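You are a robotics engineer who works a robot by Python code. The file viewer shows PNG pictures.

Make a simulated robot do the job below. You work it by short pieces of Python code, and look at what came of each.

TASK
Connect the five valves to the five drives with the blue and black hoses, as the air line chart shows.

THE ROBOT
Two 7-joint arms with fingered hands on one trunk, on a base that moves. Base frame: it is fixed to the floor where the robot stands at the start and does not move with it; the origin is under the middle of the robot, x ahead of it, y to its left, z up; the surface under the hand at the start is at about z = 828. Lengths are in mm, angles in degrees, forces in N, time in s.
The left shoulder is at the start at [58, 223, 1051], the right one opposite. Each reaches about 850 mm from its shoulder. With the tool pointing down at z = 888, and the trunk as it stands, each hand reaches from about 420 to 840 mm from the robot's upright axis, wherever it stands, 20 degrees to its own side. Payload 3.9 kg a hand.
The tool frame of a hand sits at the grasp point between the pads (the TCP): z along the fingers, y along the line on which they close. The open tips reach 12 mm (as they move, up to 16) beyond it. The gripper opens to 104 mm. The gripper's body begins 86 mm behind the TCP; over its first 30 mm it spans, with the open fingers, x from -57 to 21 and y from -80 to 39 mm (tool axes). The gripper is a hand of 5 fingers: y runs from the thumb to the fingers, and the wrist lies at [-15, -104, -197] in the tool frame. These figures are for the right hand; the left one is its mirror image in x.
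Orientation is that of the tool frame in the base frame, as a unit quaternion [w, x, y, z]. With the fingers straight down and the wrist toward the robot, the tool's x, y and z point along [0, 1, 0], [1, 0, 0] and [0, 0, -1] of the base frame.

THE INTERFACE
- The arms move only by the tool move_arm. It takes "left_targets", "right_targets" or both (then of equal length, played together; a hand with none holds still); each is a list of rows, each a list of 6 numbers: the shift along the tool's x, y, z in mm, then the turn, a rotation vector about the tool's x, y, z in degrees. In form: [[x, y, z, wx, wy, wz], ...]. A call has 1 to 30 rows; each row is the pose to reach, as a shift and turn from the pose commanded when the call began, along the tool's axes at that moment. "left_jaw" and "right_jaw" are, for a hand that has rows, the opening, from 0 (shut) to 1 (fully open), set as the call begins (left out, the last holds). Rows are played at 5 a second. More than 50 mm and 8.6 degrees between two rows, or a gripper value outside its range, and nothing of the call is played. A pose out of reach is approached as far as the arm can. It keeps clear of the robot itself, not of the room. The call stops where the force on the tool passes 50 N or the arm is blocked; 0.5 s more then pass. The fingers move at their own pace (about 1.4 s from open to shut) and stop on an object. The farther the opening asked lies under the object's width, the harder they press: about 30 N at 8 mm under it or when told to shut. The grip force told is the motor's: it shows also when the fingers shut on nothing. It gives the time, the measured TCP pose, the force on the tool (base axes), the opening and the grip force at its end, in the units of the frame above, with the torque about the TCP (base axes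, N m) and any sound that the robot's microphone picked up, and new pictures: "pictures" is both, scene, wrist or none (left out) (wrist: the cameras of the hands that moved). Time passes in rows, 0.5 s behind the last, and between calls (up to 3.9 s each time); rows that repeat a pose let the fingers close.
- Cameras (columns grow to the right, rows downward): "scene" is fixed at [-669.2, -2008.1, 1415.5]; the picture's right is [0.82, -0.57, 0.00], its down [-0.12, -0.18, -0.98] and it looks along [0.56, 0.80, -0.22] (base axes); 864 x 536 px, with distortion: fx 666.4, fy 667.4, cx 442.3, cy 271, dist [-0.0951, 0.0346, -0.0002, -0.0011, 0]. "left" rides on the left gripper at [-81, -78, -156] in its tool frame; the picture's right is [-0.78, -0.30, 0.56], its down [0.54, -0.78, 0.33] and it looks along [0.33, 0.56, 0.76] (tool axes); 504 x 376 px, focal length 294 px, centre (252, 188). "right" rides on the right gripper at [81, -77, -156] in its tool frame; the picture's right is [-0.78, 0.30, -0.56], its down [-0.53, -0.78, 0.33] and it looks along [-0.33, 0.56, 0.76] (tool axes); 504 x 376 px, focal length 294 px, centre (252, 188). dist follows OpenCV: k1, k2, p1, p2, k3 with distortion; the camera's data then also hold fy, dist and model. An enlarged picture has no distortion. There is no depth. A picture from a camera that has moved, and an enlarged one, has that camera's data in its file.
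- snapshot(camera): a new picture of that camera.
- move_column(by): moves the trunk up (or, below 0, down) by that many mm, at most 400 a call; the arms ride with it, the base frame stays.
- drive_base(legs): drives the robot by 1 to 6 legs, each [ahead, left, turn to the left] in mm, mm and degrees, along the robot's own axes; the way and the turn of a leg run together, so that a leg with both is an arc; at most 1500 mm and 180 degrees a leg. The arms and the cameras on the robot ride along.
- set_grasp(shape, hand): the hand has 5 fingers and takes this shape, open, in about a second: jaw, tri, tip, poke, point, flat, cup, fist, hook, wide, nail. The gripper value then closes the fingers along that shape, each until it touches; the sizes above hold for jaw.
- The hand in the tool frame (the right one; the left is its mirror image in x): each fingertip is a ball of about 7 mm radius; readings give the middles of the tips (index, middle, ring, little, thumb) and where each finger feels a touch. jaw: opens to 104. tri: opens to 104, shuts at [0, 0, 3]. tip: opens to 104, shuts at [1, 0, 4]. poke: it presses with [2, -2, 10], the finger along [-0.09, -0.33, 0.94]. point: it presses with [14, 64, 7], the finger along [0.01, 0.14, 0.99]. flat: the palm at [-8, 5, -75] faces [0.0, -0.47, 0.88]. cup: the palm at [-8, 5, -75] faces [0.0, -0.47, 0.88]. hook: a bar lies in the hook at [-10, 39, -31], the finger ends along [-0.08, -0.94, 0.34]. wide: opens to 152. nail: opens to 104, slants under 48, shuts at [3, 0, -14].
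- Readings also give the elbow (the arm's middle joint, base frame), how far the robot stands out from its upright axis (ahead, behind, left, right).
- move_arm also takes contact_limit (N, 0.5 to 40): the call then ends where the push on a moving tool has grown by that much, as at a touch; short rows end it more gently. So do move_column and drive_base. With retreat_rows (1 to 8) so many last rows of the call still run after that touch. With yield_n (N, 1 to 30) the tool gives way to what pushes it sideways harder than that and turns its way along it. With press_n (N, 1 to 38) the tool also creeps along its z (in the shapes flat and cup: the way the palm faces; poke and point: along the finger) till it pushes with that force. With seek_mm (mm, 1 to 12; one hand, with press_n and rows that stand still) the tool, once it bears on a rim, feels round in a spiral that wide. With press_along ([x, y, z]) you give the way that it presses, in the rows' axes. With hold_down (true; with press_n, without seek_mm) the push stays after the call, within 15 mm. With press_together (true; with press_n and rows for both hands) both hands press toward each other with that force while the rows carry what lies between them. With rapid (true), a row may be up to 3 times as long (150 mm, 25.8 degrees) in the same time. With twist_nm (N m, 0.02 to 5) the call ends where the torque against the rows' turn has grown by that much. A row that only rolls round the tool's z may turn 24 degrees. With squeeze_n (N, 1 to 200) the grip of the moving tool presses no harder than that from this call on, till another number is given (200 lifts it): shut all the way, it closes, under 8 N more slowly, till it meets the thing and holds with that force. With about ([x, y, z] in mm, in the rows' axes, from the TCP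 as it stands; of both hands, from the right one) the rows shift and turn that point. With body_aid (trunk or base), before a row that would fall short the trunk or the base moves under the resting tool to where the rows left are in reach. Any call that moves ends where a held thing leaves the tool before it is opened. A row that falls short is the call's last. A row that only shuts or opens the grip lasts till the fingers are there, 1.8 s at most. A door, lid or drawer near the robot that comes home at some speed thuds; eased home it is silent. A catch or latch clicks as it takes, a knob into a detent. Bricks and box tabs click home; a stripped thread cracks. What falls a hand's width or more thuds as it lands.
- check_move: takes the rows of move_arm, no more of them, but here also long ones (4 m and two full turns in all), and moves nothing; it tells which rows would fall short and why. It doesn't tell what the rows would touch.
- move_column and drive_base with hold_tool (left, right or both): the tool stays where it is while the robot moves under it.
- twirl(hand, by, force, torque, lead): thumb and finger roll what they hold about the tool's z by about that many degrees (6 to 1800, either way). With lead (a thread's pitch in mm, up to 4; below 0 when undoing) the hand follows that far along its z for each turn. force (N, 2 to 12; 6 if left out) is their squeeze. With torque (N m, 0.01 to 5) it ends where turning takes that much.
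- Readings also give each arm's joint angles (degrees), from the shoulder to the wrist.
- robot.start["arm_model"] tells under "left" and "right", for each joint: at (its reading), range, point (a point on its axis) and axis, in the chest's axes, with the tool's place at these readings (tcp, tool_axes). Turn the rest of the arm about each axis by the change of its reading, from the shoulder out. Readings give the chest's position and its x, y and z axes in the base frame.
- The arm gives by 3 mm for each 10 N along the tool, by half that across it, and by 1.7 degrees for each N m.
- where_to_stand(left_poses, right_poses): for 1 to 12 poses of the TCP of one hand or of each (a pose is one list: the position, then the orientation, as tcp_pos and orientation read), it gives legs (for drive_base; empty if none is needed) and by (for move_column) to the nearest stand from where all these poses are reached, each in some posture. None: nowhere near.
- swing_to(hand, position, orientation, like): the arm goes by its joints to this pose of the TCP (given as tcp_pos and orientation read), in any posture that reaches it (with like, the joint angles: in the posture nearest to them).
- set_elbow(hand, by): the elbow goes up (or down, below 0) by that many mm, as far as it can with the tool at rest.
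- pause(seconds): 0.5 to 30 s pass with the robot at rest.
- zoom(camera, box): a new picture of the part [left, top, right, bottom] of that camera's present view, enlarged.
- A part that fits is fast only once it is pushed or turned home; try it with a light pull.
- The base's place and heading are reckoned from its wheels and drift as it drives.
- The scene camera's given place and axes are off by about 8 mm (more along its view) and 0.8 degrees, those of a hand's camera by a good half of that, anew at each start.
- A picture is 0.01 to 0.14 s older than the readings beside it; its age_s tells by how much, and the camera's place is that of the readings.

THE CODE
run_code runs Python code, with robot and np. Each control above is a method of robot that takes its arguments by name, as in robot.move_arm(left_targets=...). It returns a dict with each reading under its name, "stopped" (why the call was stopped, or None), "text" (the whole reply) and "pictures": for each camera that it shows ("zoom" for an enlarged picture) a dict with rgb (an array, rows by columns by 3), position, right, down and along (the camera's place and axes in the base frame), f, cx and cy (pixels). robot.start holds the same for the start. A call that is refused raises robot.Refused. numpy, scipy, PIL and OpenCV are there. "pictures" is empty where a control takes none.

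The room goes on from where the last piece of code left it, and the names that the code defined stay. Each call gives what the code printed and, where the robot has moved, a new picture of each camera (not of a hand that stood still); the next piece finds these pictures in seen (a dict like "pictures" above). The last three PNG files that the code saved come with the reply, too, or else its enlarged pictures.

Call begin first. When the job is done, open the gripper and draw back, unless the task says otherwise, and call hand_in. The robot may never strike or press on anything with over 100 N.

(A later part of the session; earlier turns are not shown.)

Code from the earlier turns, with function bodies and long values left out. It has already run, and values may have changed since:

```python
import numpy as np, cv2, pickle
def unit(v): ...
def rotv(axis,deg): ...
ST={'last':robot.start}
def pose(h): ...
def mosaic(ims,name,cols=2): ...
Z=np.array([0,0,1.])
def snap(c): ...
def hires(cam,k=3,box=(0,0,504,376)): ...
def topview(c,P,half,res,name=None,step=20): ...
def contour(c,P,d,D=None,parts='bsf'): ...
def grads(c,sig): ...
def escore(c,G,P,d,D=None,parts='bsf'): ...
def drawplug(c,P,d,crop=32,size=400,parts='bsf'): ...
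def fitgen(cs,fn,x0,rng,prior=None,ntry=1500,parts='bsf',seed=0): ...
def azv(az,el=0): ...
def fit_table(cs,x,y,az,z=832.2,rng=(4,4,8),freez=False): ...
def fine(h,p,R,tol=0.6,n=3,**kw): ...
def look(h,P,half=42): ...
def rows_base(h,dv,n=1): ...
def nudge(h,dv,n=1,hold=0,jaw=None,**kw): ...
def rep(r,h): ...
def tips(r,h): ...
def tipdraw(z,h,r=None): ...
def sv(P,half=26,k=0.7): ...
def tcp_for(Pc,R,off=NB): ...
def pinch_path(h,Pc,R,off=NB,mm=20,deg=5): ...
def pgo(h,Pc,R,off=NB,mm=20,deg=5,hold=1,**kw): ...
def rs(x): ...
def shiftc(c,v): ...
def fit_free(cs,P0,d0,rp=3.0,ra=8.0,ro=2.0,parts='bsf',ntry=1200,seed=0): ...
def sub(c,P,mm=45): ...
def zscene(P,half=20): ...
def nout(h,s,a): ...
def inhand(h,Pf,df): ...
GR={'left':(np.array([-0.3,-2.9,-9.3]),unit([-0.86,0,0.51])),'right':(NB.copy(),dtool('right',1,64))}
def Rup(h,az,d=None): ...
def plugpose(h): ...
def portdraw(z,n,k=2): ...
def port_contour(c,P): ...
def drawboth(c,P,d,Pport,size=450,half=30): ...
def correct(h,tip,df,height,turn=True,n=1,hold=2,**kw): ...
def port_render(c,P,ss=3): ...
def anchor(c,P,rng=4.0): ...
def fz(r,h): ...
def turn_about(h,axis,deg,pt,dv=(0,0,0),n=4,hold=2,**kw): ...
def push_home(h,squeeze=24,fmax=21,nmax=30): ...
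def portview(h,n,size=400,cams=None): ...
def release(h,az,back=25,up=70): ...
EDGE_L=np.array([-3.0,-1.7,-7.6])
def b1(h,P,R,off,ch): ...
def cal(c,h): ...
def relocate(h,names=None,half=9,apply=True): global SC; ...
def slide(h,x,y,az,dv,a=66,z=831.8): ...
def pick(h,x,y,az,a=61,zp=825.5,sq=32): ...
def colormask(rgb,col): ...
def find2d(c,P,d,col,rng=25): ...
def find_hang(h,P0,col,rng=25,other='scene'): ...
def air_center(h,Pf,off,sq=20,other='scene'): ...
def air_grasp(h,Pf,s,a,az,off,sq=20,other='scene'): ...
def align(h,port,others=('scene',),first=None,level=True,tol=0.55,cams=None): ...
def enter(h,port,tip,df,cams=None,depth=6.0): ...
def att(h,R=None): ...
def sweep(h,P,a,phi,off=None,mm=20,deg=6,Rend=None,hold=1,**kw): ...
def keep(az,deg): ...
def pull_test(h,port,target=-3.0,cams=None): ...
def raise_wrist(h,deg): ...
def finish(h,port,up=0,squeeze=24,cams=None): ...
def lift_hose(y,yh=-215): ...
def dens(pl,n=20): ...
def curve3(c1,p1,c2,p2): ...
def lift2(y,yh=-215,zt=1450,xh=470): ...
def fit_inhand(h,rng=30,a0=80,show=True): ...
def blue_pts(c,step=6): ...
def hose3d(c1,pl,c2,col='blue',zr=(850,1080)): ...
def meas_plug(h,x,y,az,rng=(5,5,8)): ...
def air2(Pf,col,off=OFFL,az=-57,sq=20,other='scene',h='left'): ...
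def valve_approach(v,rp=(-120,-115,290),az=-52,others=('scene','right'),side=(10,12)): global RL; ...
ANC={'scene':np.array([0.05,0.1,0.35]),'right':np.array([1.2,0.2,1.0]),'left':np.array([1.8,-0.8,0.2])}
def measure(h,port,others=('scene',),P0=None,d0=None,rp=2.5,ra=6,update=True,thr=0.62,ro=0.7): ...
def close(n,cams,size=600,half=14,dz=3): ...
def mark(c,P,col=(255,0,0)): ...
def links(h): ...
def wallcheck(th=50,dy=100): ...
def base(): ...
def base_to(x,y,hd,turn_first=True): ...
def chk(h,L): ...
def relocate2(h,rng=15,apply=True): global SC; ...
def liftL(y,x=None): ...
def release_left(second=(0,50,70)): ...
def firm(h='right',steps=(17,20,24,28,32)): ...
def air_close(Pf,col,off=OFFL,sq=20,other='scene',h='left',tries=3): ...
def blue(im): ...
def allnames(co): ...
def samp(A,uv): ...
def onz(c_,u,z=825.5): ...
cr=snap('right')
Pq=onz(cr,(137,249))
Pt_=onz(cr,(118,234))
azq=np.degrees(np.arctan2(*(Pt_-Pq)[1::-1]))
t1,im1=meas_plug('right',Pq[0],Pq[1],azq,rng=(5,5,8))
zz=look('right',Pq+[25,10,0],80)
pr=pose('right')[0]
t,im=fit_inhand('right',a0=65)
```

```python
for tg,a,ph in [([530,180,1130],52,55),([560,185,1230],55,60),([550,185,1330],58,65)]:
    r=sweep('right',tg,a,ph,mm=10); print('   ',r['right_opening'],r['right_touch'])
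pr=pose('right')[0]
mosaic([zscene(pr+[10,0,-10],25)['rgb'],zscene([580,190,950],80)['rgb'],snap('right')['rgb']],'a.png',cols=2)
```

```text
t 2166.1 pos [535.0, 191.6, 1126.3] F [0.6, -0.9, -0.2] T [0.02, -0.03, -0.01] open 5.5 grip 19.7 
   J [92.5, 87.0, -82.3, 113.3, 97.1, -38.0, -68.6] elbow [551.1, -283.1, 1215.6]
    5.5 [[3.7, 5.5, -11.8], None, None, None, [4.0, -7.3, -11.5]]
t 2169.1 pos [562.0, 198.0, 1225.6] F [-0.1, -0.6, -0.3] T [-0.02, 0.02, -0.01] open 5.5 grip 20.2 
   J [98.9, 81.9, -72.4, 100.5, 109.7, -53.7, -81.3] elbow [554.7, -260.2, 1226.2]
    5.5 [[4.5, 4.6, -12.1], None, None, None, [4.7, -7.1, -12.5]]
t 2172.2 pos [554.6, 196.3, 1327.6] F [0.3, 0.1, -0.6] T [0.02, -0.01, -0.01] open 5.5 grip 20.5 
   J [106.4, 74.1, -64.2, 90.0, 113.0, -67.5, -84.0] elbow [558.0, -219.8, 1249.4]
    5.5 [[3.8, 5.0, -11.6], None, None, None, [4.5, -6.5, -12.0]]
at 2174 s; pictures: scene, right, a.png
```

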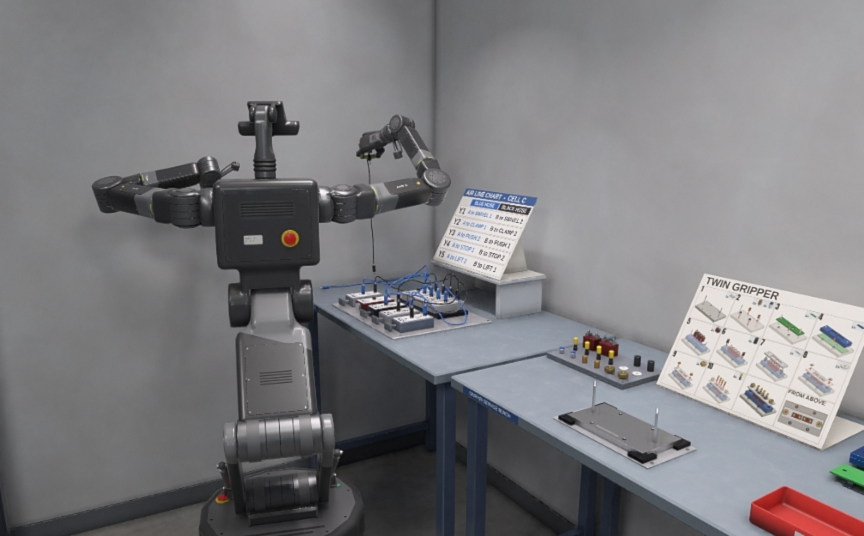

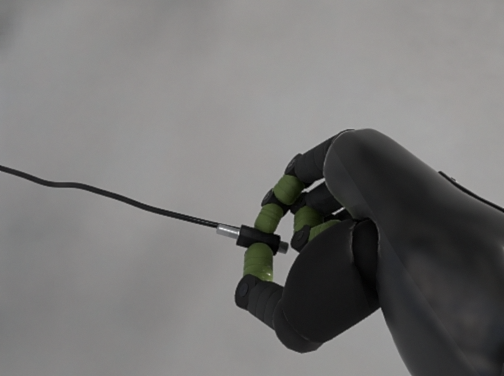

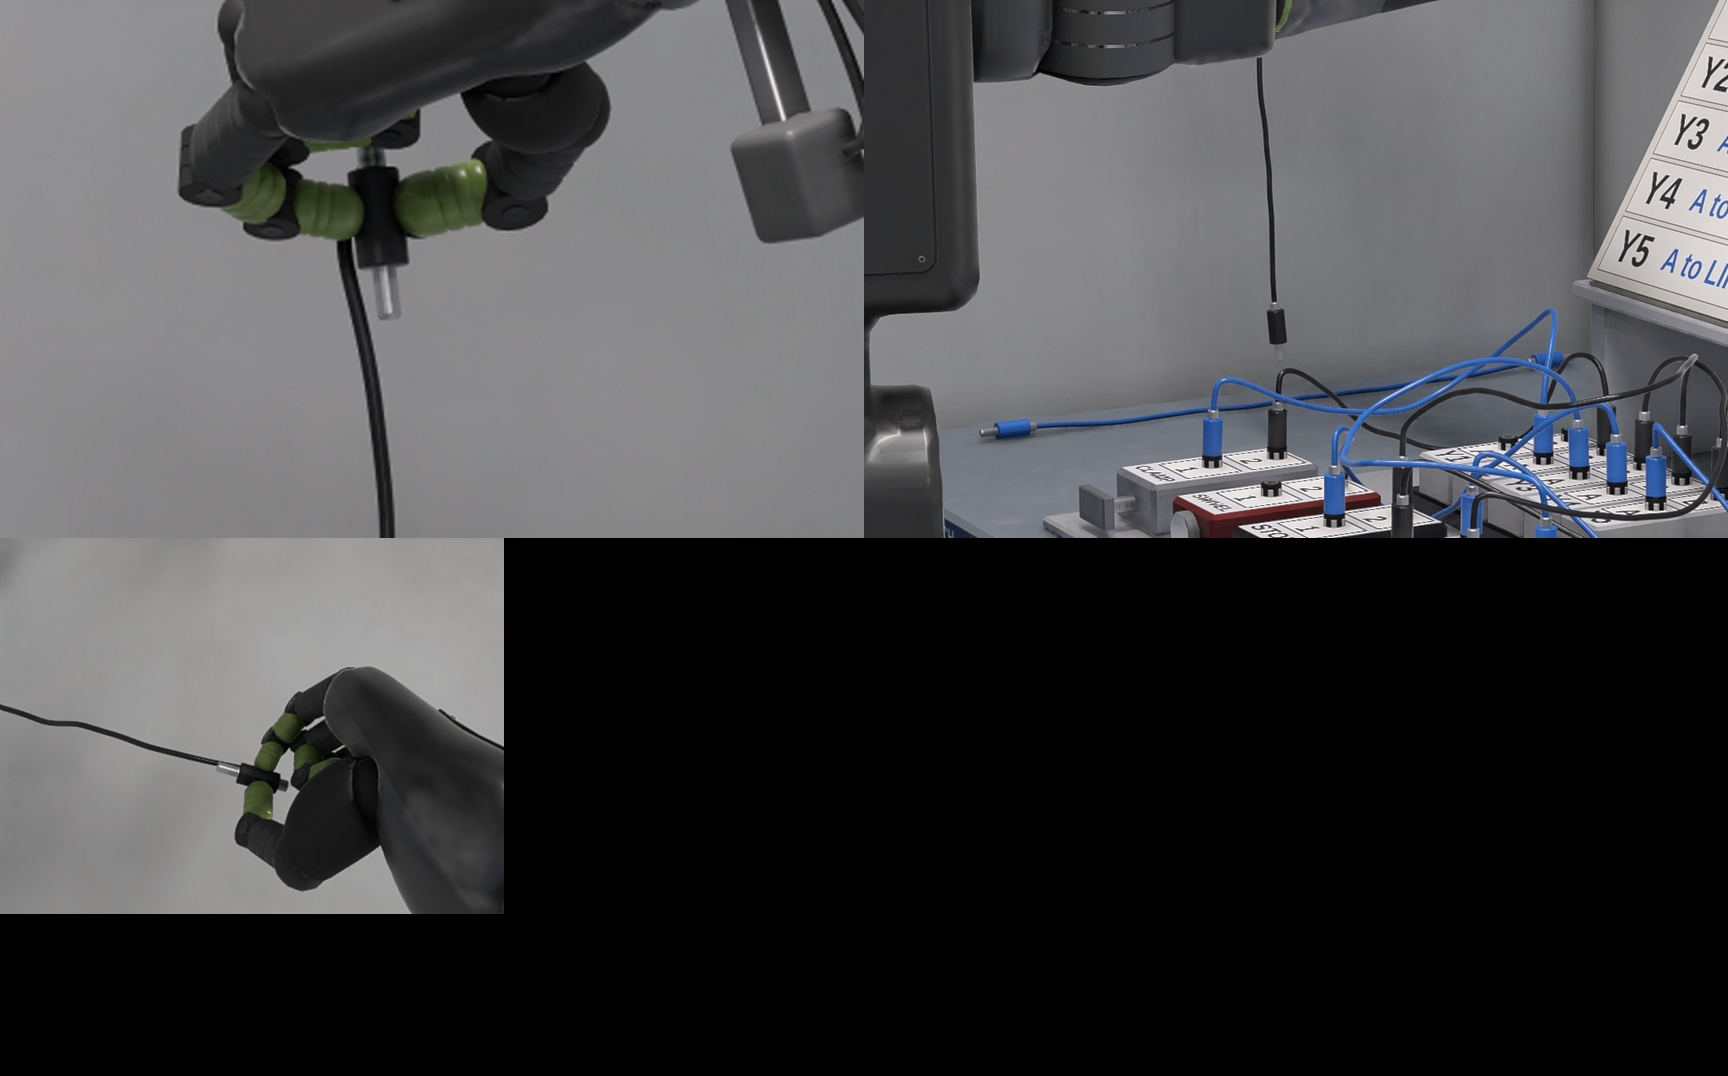

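```python
r=sweep('right',[520,190,1335],20,25,mm=10,deg=4); print('   ',r['right_opening'],r['right_touch'])
pr=pose('right')[0]; i1=zscene(pr+[10,0,-10],25)['rgb']
r=sweep('right',[490,195,1340],-25,-5,mm=10,deg=4); print('   ',r['right_opening'],r['right_touch'])
pr=pose('right')[0]
mosaic([i1,zscene(pr+[10,0,-10],25)['rgb'],snap('right')['rgb']],'a.png',cols=2)
```

```text
t 2179.2 pos [525.7, 197.0, 1325.1] F [-0.7, 1.0, 0.2] T [0.0, 0.01, -0.01] open 5.5 grip 20.6 
   J [121.7, 57.0, -75.3, 79.3, 96.3, -90.9, -25.3] elbow [534.6, -145.2, 1308.9]
    5.5 [[4.3, 4.0, -11.9], None, None, None, [3.7, -7.6, -11.0]]
t 2182.7 pos [491.0, 194.7, 1326.2] F [0.3, 0.1, 0.0] T [0.02, -0.03, 0.0] open 5.5 grip 19.8 
   J [116.8, 57.4, -72.4, 70.6, 110.1, -91.9, 17.1] elbow [539.2, -137.9, 1297.7]
    5.5 [[3.7, 4.7, -11.9], None, None, None, [3.8, -7.3, -12.4]]
at 2184 s; pictures: scene, right, a.png
```

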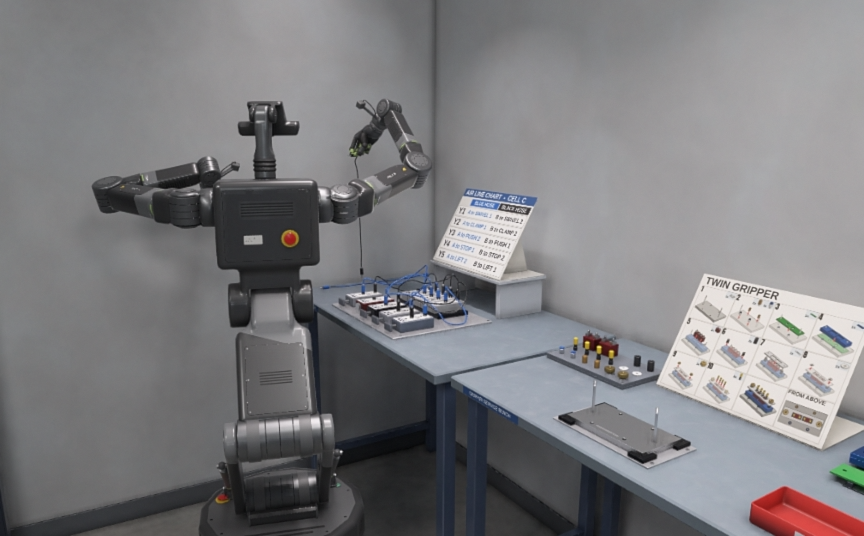

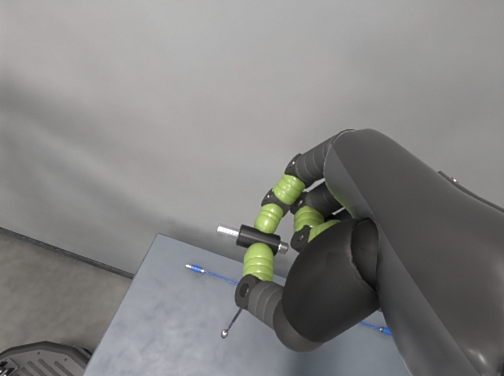

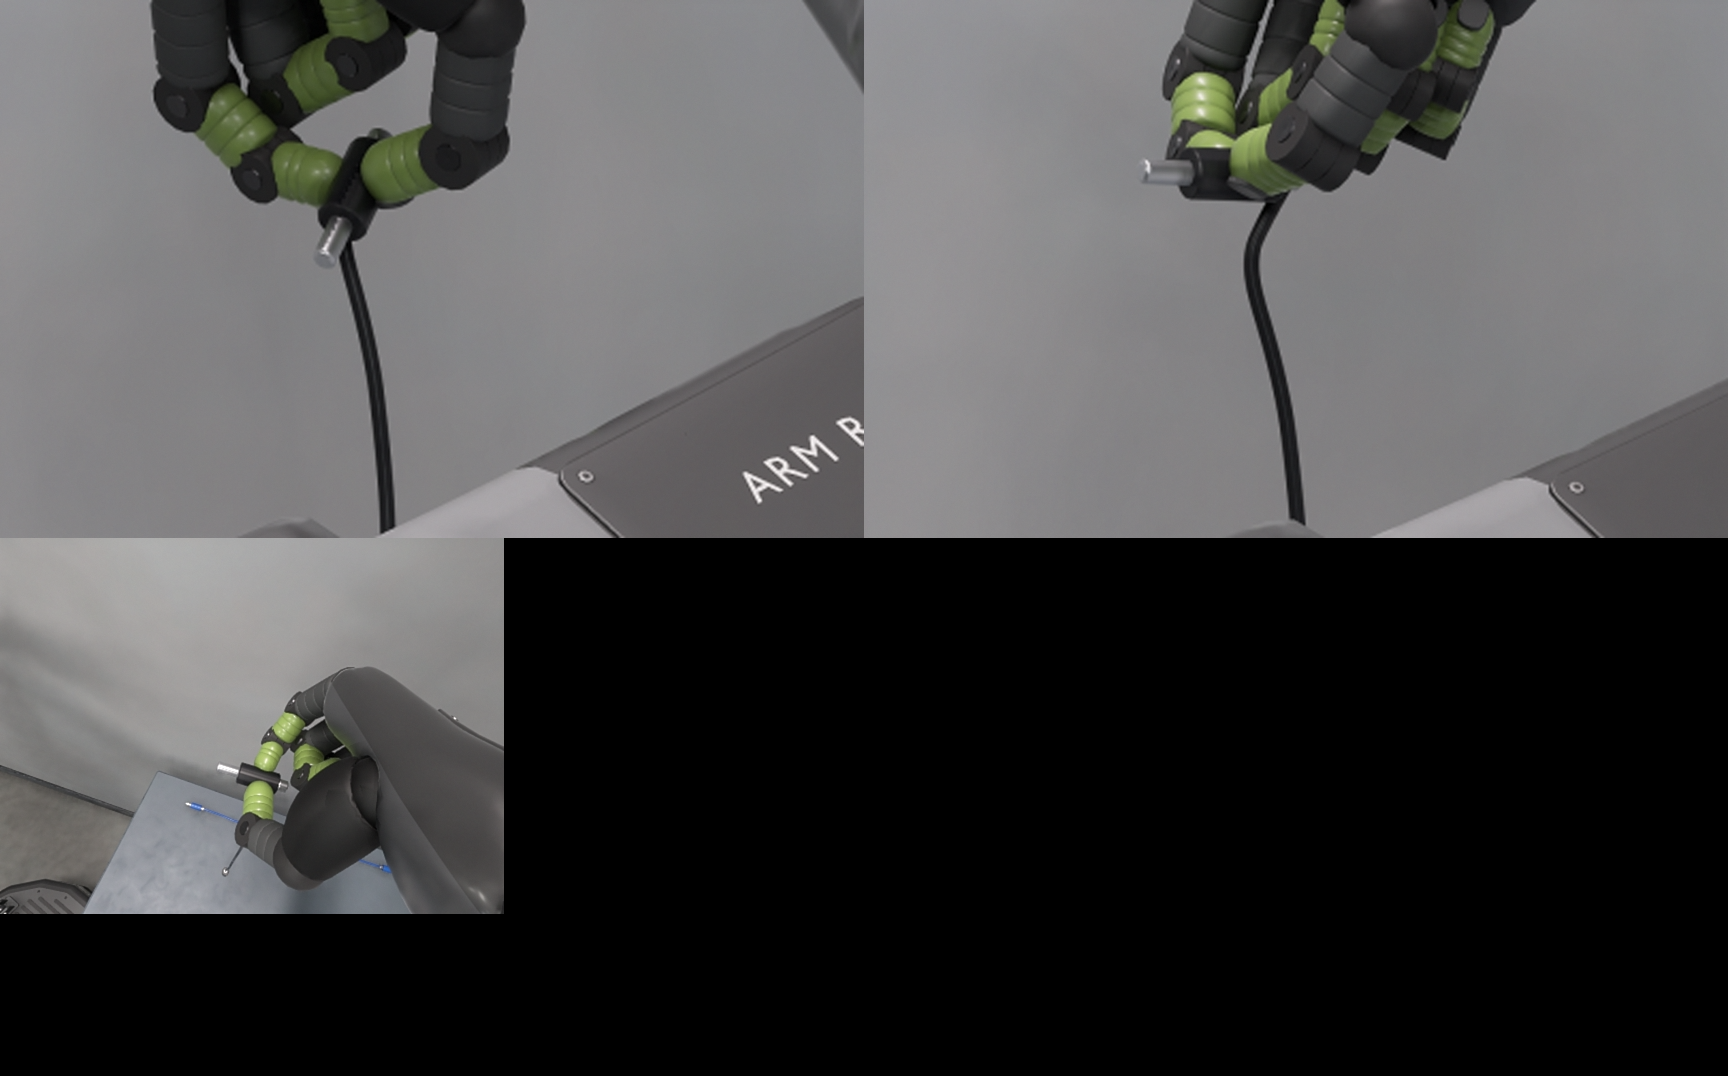

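```python
b=base()
sweep('right',[480,195,1400],35,45,mm=12,deg=5)
tg=rotv(Z,b[2])@np.array([490,30,1495])+[b[0],b[1],0]; print(tg)
r=sweep('right',tg,55,20+b[2],mm=14); print(r['right_opening'],r['right_touch'])
base_to(2,-237,0,turn_first=False)
sweep('left',[455,-85,1100],-20,118,off=EDGE_L)
relocate2('left')
pr=pose('right')[0]; print(pr)
Pf,df,ims,scs,_=find_hang('left',pr+[5,0,-425],'black',rng=16)
mosaic(list(ims)+[snap('left')['rgb']],'a.png',cols=3)
```

```text
t 2188.5 pos [484.2, 205.4, 1393.8] F [0.4, -0.9, 0.1] T [-0.02, 0.03, -0.02] open 5.4 grip 19.9 
   J [123.7, 53.1, -69.1, 79.0, 99.5, -90.0, -43.3] elbow [524.3, -133.2, 1331.0]
[ 155.08  324.15 1495.  ]
t 2196.8 pos [152.7, 336.8, 1491.7] F [0.3, -0.2, -0.3] T [-0.01, -0.01, -0.01] open 5.4 grip 20.5 
   J [124.4, 14.0, -60.5, 60.2, 107.1, -73.6, -67.3] elbow [378.8, 16.6, 1392.0]
5.4 [[4.5, 5.2, -11.8], None, None, None, [3.8, -6.6, -12.0]]
base [3.4, -235.7, 0.2] None L elbow [230.9, 232.6, 1235.7] chest [-21.7, -235.4, 1210.1] []
t 2203.9 pos [457.1, -85.4, 1091.8] F [0.0, -0.3, -0.6] T [-0.04, -0.02, -0.03] open 31.2 grip 0.1 
   J [91.8, 49.1, -77.7, 126.5, 57.2, -92.1, 108.3] elbow [243.7, 222.2, 1216.0]
  seen [('A1', [1.0, -2.4]), ('B1', [1.2, -2.5]), ('SWIVEL1', [1.1, -2.2])]
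relocate n 3 shift [ 1.1  -2.37  0.  ] turn -0.07 res 0.11
[ 499.4 -195.3 1491.8]
  coarse [ 502.59 -181.64 1073.03] [8.3 8.3] 0.29 0.57
  fine [ 500.79 -181.34 1070.27] [-0.17 -0.18 -0.97] -2.54 [0.2, 0.45]
at 2209 s; pictures: scene, right, left, a.png
```

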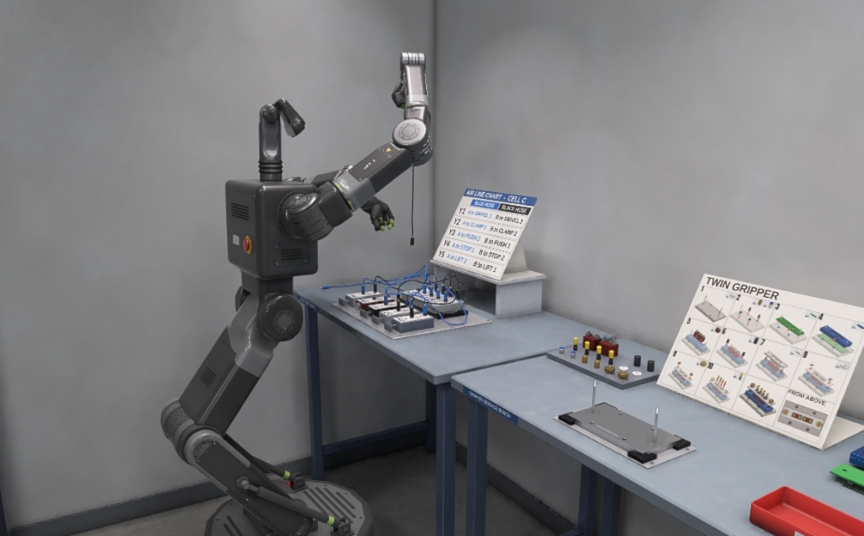

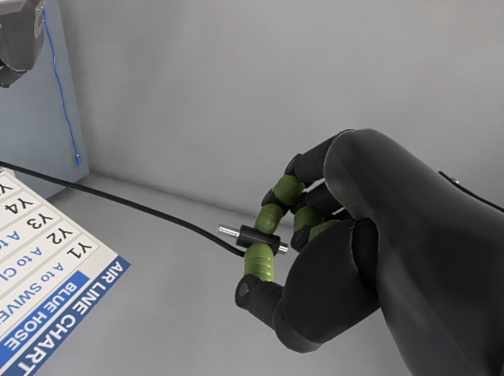

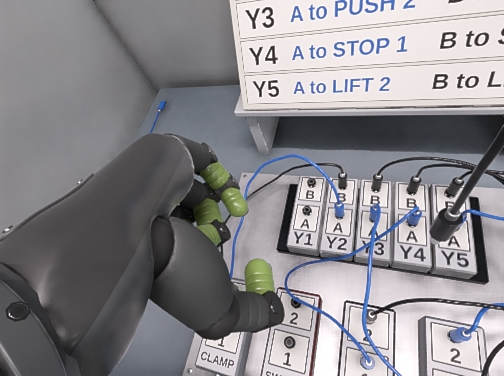

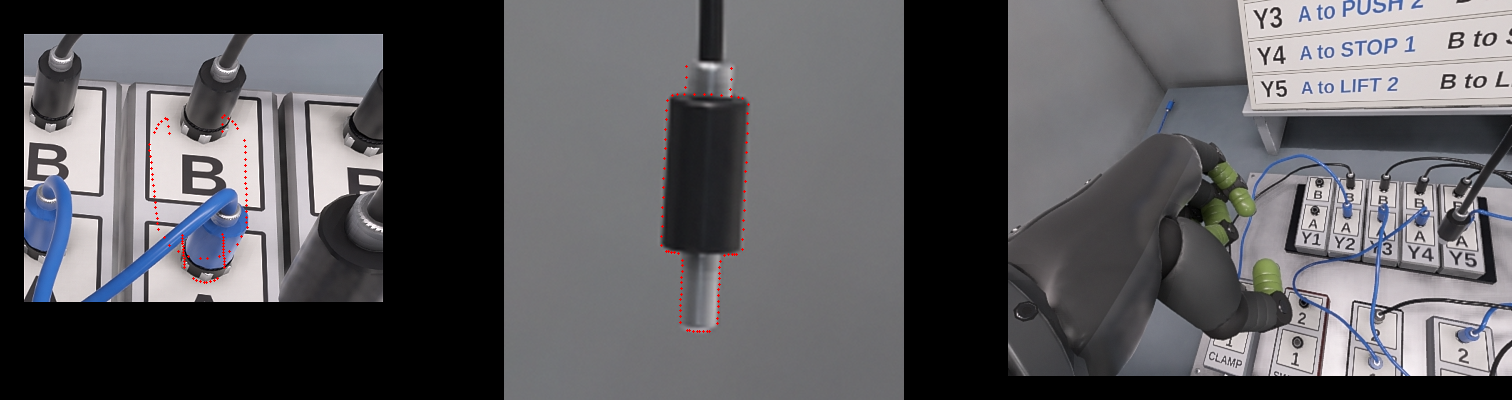

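```python
c=snap('left'); P0=onz(c,(446,226),1073); print(P0)
Pf,df,ims,scs,_=find_hang('left',P0,'black',rng=10)
mosaic(list(ims),'a.png',cols=3)
if min(scs)>0.28: air2(Pf,'black')
```

```text
[ 485.88 -199.91 1073.  ]
  coarse [ 486.69 -199.55 1072.84] [0.3 0.3] 0.62 0.68
  fine [ 486.45 -199.57 1072.76] [-0.07  0.02 -1.  ] 0.23 [0.49, 0.39]
t 2210.3 pos [462.3, -160.9, 1069.4] F [-1.1, 0.1, 0.5] T [0.0, 0.01, 0.0] open 32.1 grip 0.0 
   J [91.2, 32.7, -81.8, 121.1, 52.6, -99.7, 121.6] elbow [303.1, 148.4, 1212.1]
  coarse [ 490.61 -198.2  1072.46] [0.5 0.5] 0.59 0.71
  fine [ 490.55 -197.67 1072.41] [-0.01  0.03 -1.  ] 0.71 [0.43, 0.36]
t 2213.2 pos [495.0, -196.9, 1064.7] F [0.2, -0.14, -0.12] T [-0.02, -0.02, 0.02] open 32.1 grip 0.0 
   J [90.5, 25.6, -83.4, 111.5, 50.3, -97.3, 120.1] elbow [317.2, 110.2, 1213.5]
  coarse [ 492.32 -198.31 1073.17] [0.2 0.2] 0.47 0.49
  fine [ 492.03 -198.23 1072.51] [-0.02  0.04 -1.  ] 0.72 [0.52, 0.35]
  coarse [ 491.78 -198.77 1073.43] [0.3 0.3] 0.49 0.48
  fine [ 491.9  -198.36 1072.58] [-0.02  0.04 -1.  ] 0.76 [0.51, 0.34]
  dv [-1.24 -0.94  0.45]
t 2221.5 pos [494.9, -196.9, 1064.7] F [-0.17, -0.27, 0.05] T [-0.01, -0.01, -0.02] open 5.8 grip 19.9 
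   tips [-3.8, 8.9, -14.0] [-3.1, -12.7, -15.0] touch [[-4.7, 3.9, -9.7], None, None, None, [-5.2, -8.2, -8.9]]
   [ 494.6  -199.71 1073.18] [-0.02  0.06 -1.  ] 1.18 [0.36, 0.31]
   in tool [-4.97 -1.81 -7.21] [0.4  0.02 0.92] a=23.5
at 2222 s; pictures: scene, left, a.png
```

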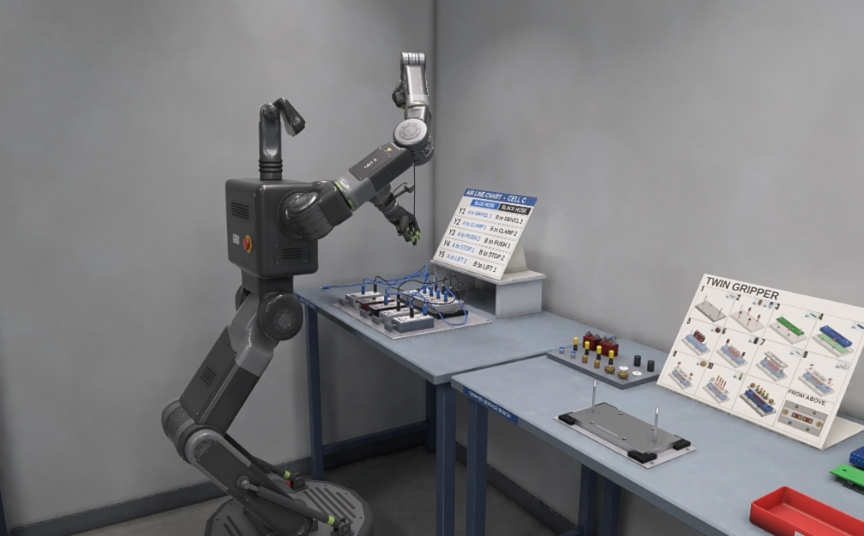

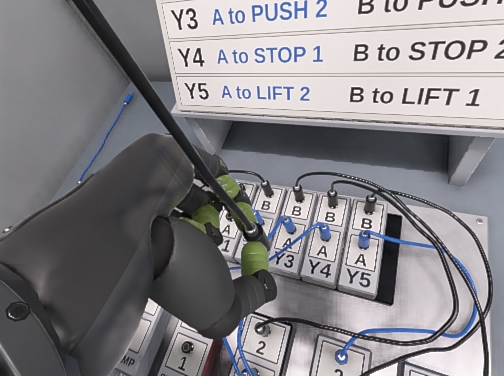

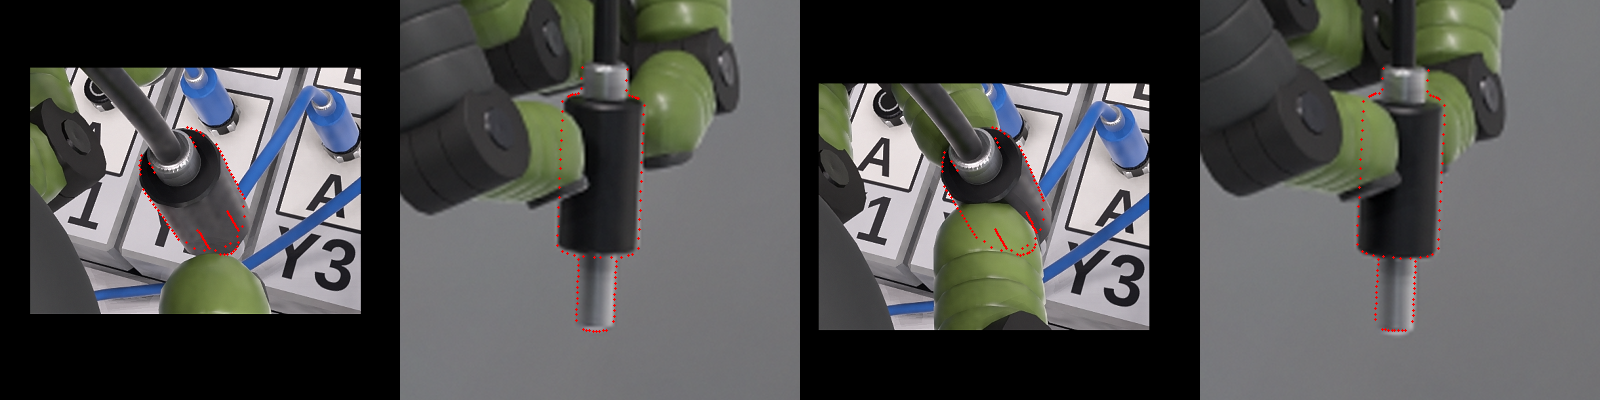

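```python
v='B1'; ANC['left']=np.zeros(3)
sweep('right',[460,-240,1350],57,20)
GR['left']=(GR['left'][0],unit([0.38,0.01,0.92]))
m=valve_approach(v,rp=(-150,-115,285),side=(9,4))
```

```text
t 2224.2 pos [473.2, -234.5, 1345.7] F [-0.1, 0.6, -0.1] T [-0.01, 0.04, 0.01] open 5.4 grip 20.0 
   J [107.8, 34.4, -62.6, 100.9, 98.0, -59.6, -53.8] elbow [282.3, -626.7, 1298.1]
t 2227.0 pos [633.8, -33.9, 1019.3] F [-0.5, 0.2, 0.3] T [0.01, -0.02, 0.02] open 5.5 grip 19.6 
   J [85.4, 39.4, -83.6, 88.0, 48.0, -72.0, 99.2] elbow [274.5, 179.6, 1185.2]
t 2230.2 pos [496.4, -194.2, 1212.8] F [-0.4, 0.1, 0.3] T [0.02, 0.02, 0.03] open 5.4 grip 19.9 
   J [96.1, 33.9, -74.2, 113.3, 67.3, -45.6, -35.5] elbow [297.8, -626.3, 1239.2]
t 2233.4 pos [645.2, -72.3, 961.0] F [0.0, -0.3, -0.5] T [0.0, 0.0, 0.02] open 5.5 grip 20.2 
   J [80.8, 33.2, -86.2, 83.1, 43.1, -68.6, 104.1] elbow [294.2, 151.8, 1161.4]
t 2234.4 pos [498.3, -195.5, 1162.8] F [-0.4, 0.9, 0.3] T [-0.03, 0.0, 0.0] open 5.4 grip 20.0 
   J [89.9, 34.8, -76.2, 115.7, 58.7, -43.3, -32.8] elbow [299.2, -625.8, 1209.1]
t 2237.0 pos [640.8, -79.5, 907.6] F [0.2, 0.5, -0.1] T [-0.02, 0.03, 0.01] open 5.5 grip 20.7 
   J [75.6, 31.2, -88.2, 80.3, 37.6, -64.1, 107.4] elbow [291.4, 141.1, 1133.7]
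t 2238.0 pos [633.4, -82.4, 902.8] F [0.22, 0.25, 0.42] T [0.01, 0.01, 0.0] open 5.5 grip 19.8 
   J [74.9, 31.7, -88.3, 82.2, 36.5, -64.9, 108.8] elbow [291.9, 144.6, 1130.9]
  meas tip [ 1.04 -0.2   7.75] dir [-0.05 -0.05 -1.  ] off -0.32 [0.38, 0.26, 0.18] anch [(-0.79, array([-2.6,  0.3,  0. ])), (-0.79, array([0.1, 0.2, 0.8])), (-0.93, array([-1.4,  1.3, -0.1]))] | tool [-4.03 -1.63 -7.22] a=22.1
at 2238 s; pictures: scene, right, left, b.png, a.png
```

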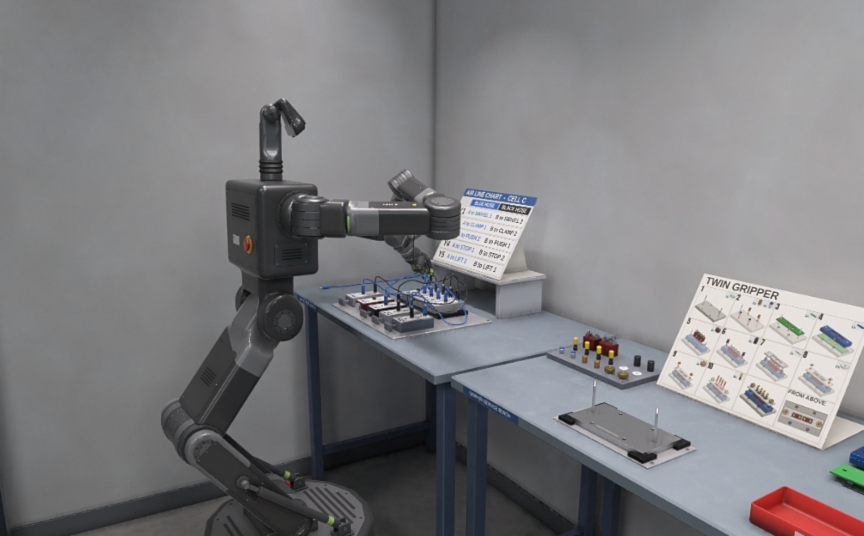

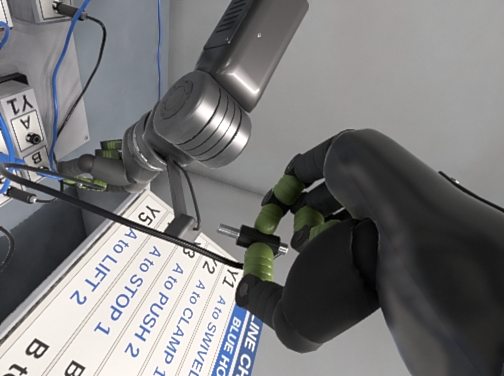

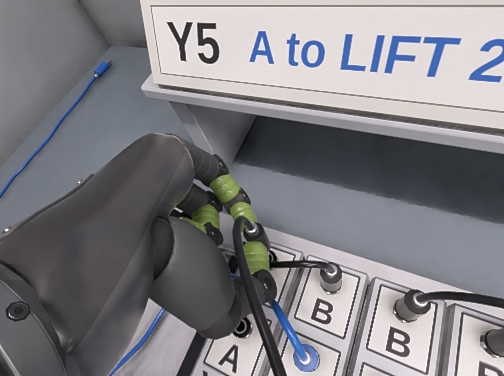

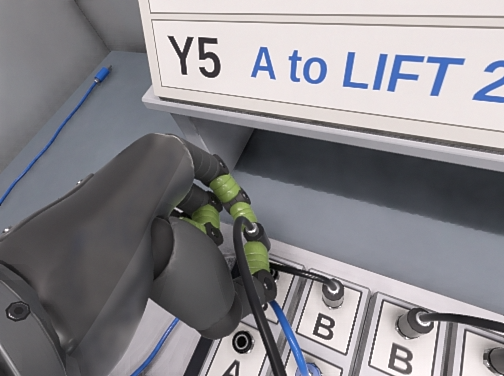

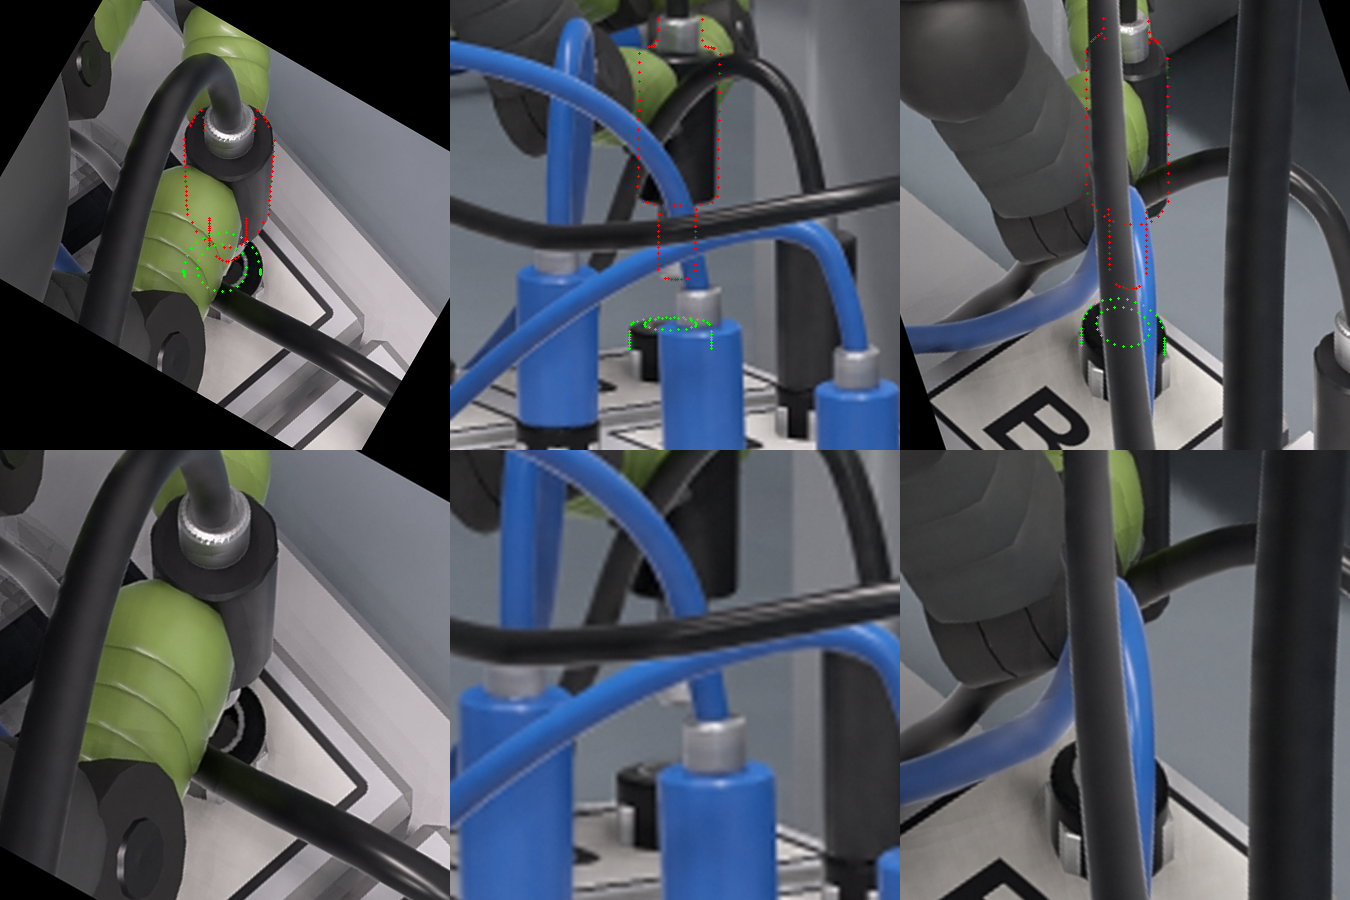

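```python
sweep('right',[560,-230,1215],57,26,contact_limit=3)
m=measure('left',v,others=('scene','right'))
mosaic(list(m[2])+close(v,('left','scene','right'),size=560,half=20,dz=7),'a.png',cols=3)
```

```text
t 2242.9 pos [568.5, -223.3, 1212.4] F [0.2, 0.1, 0.5] T [-0.02, 0.01, 0.02] open 5.4 grip 20.0 
   J [92.1, 32.5, -69.6, 90.5, 102.0, -47.1, -80.4] elbow [305.3, -617.4, 1222.4]
  meas tip [ 0.88 -0.52  7.76] dir [-0.07 -0.07 -1.  ] off -0.43 [0.39, 0.26, 0.32] anch [(-0.78, array([-2.6,  0.2,  0. ])), (-0.79, array([0.1, 0.2, 0.7])), (0.71, array([-1.1, -0.1, -0.6]))] | tool [-3.96 -1.44 -7.07] a=21.8
at 2243 s; pictures: scene, right, a.png
```

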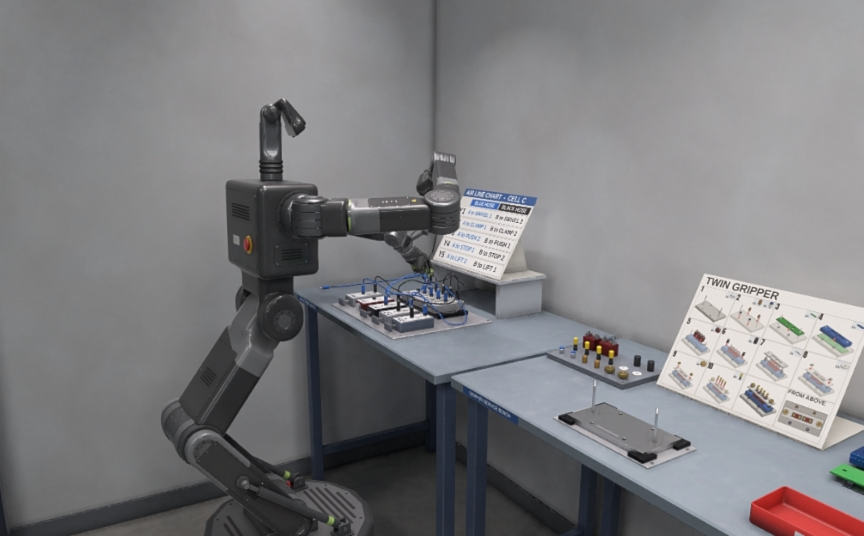

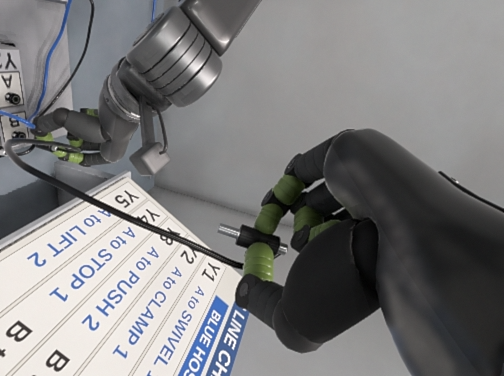

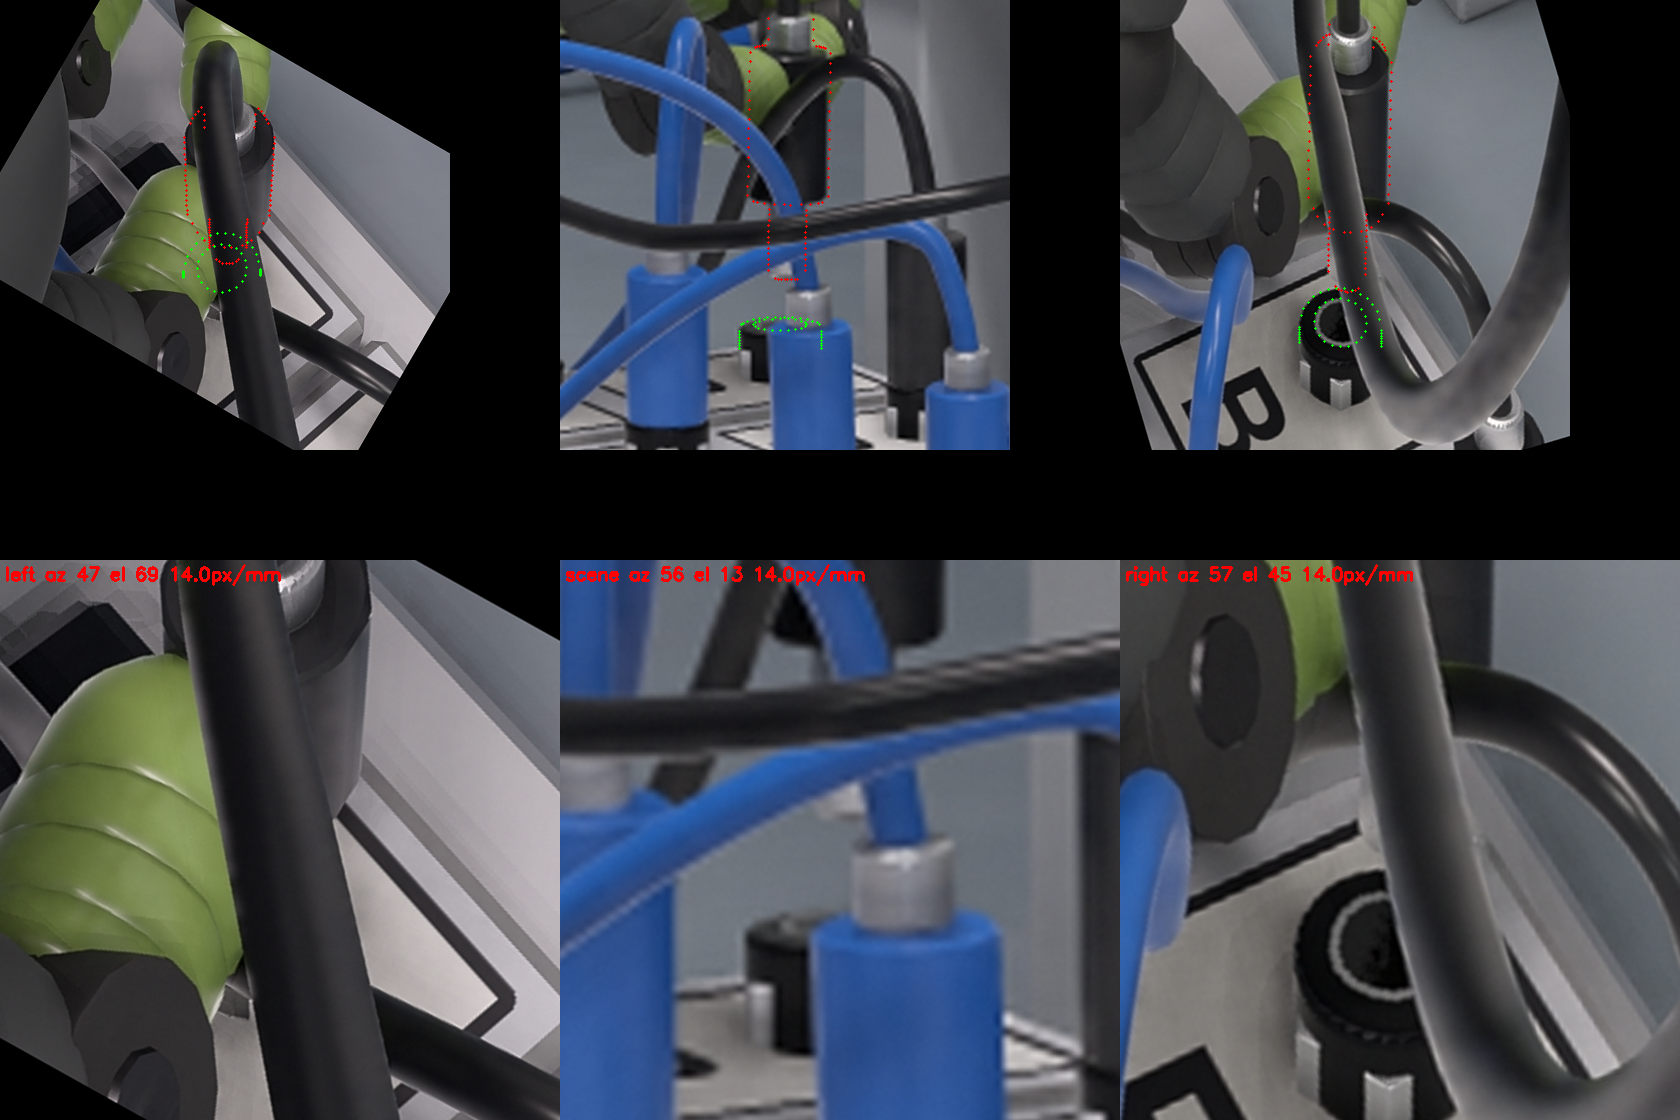

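```python
sweep('right',[585,-255,1265],52,17,contact_limit=2.5)
r=correct('left',np.array([0.95,-0.35,7.75]),unit([-0.04,-0.04,-1]),3.2,turn=True,n=2,contact_limit=4); rep(r,'left')
m=measure('left',v,others=('scene','right'))
mosaic(list(m[2])+close(v,('left','scene','right'),size=560),'a.png',cols=3)
```

```text
t 2245.8 pos [599.5, -249.6, 1259.2] F [0.9, -0.1, -0.4] T [-0.01, -0.02, -0.01] open 5.4 grip 19.9 
   J [99.7, 29.2, -69.7, 80.3, 101.6, -55.0, -73.0] elbow [311.2, -598.7, 1262.6]
t 2246.8 pos [633.8, -82.5, 899.1] F [0.11, 0.01, 0.27] T [-0.01, 0.0, 0.02] open 5.5 grip 19.9 
  meas tip [2.17 0.34 1.92] dir [-0.01 -0.01 -1.  ] off -0.89 [0.35, 0.21, 0.4] anch [(-0.76, array([-2.3,  0. , -0.1])), (-0.78, array([0.1, 0.2, 0.7])), (0.82, array([-1.9,  0.4, -0.5]))] | tool [-3.59 -1.59 -5.11] a=21.9
at 2247 s; pictures: scene, right, left, a.png
```

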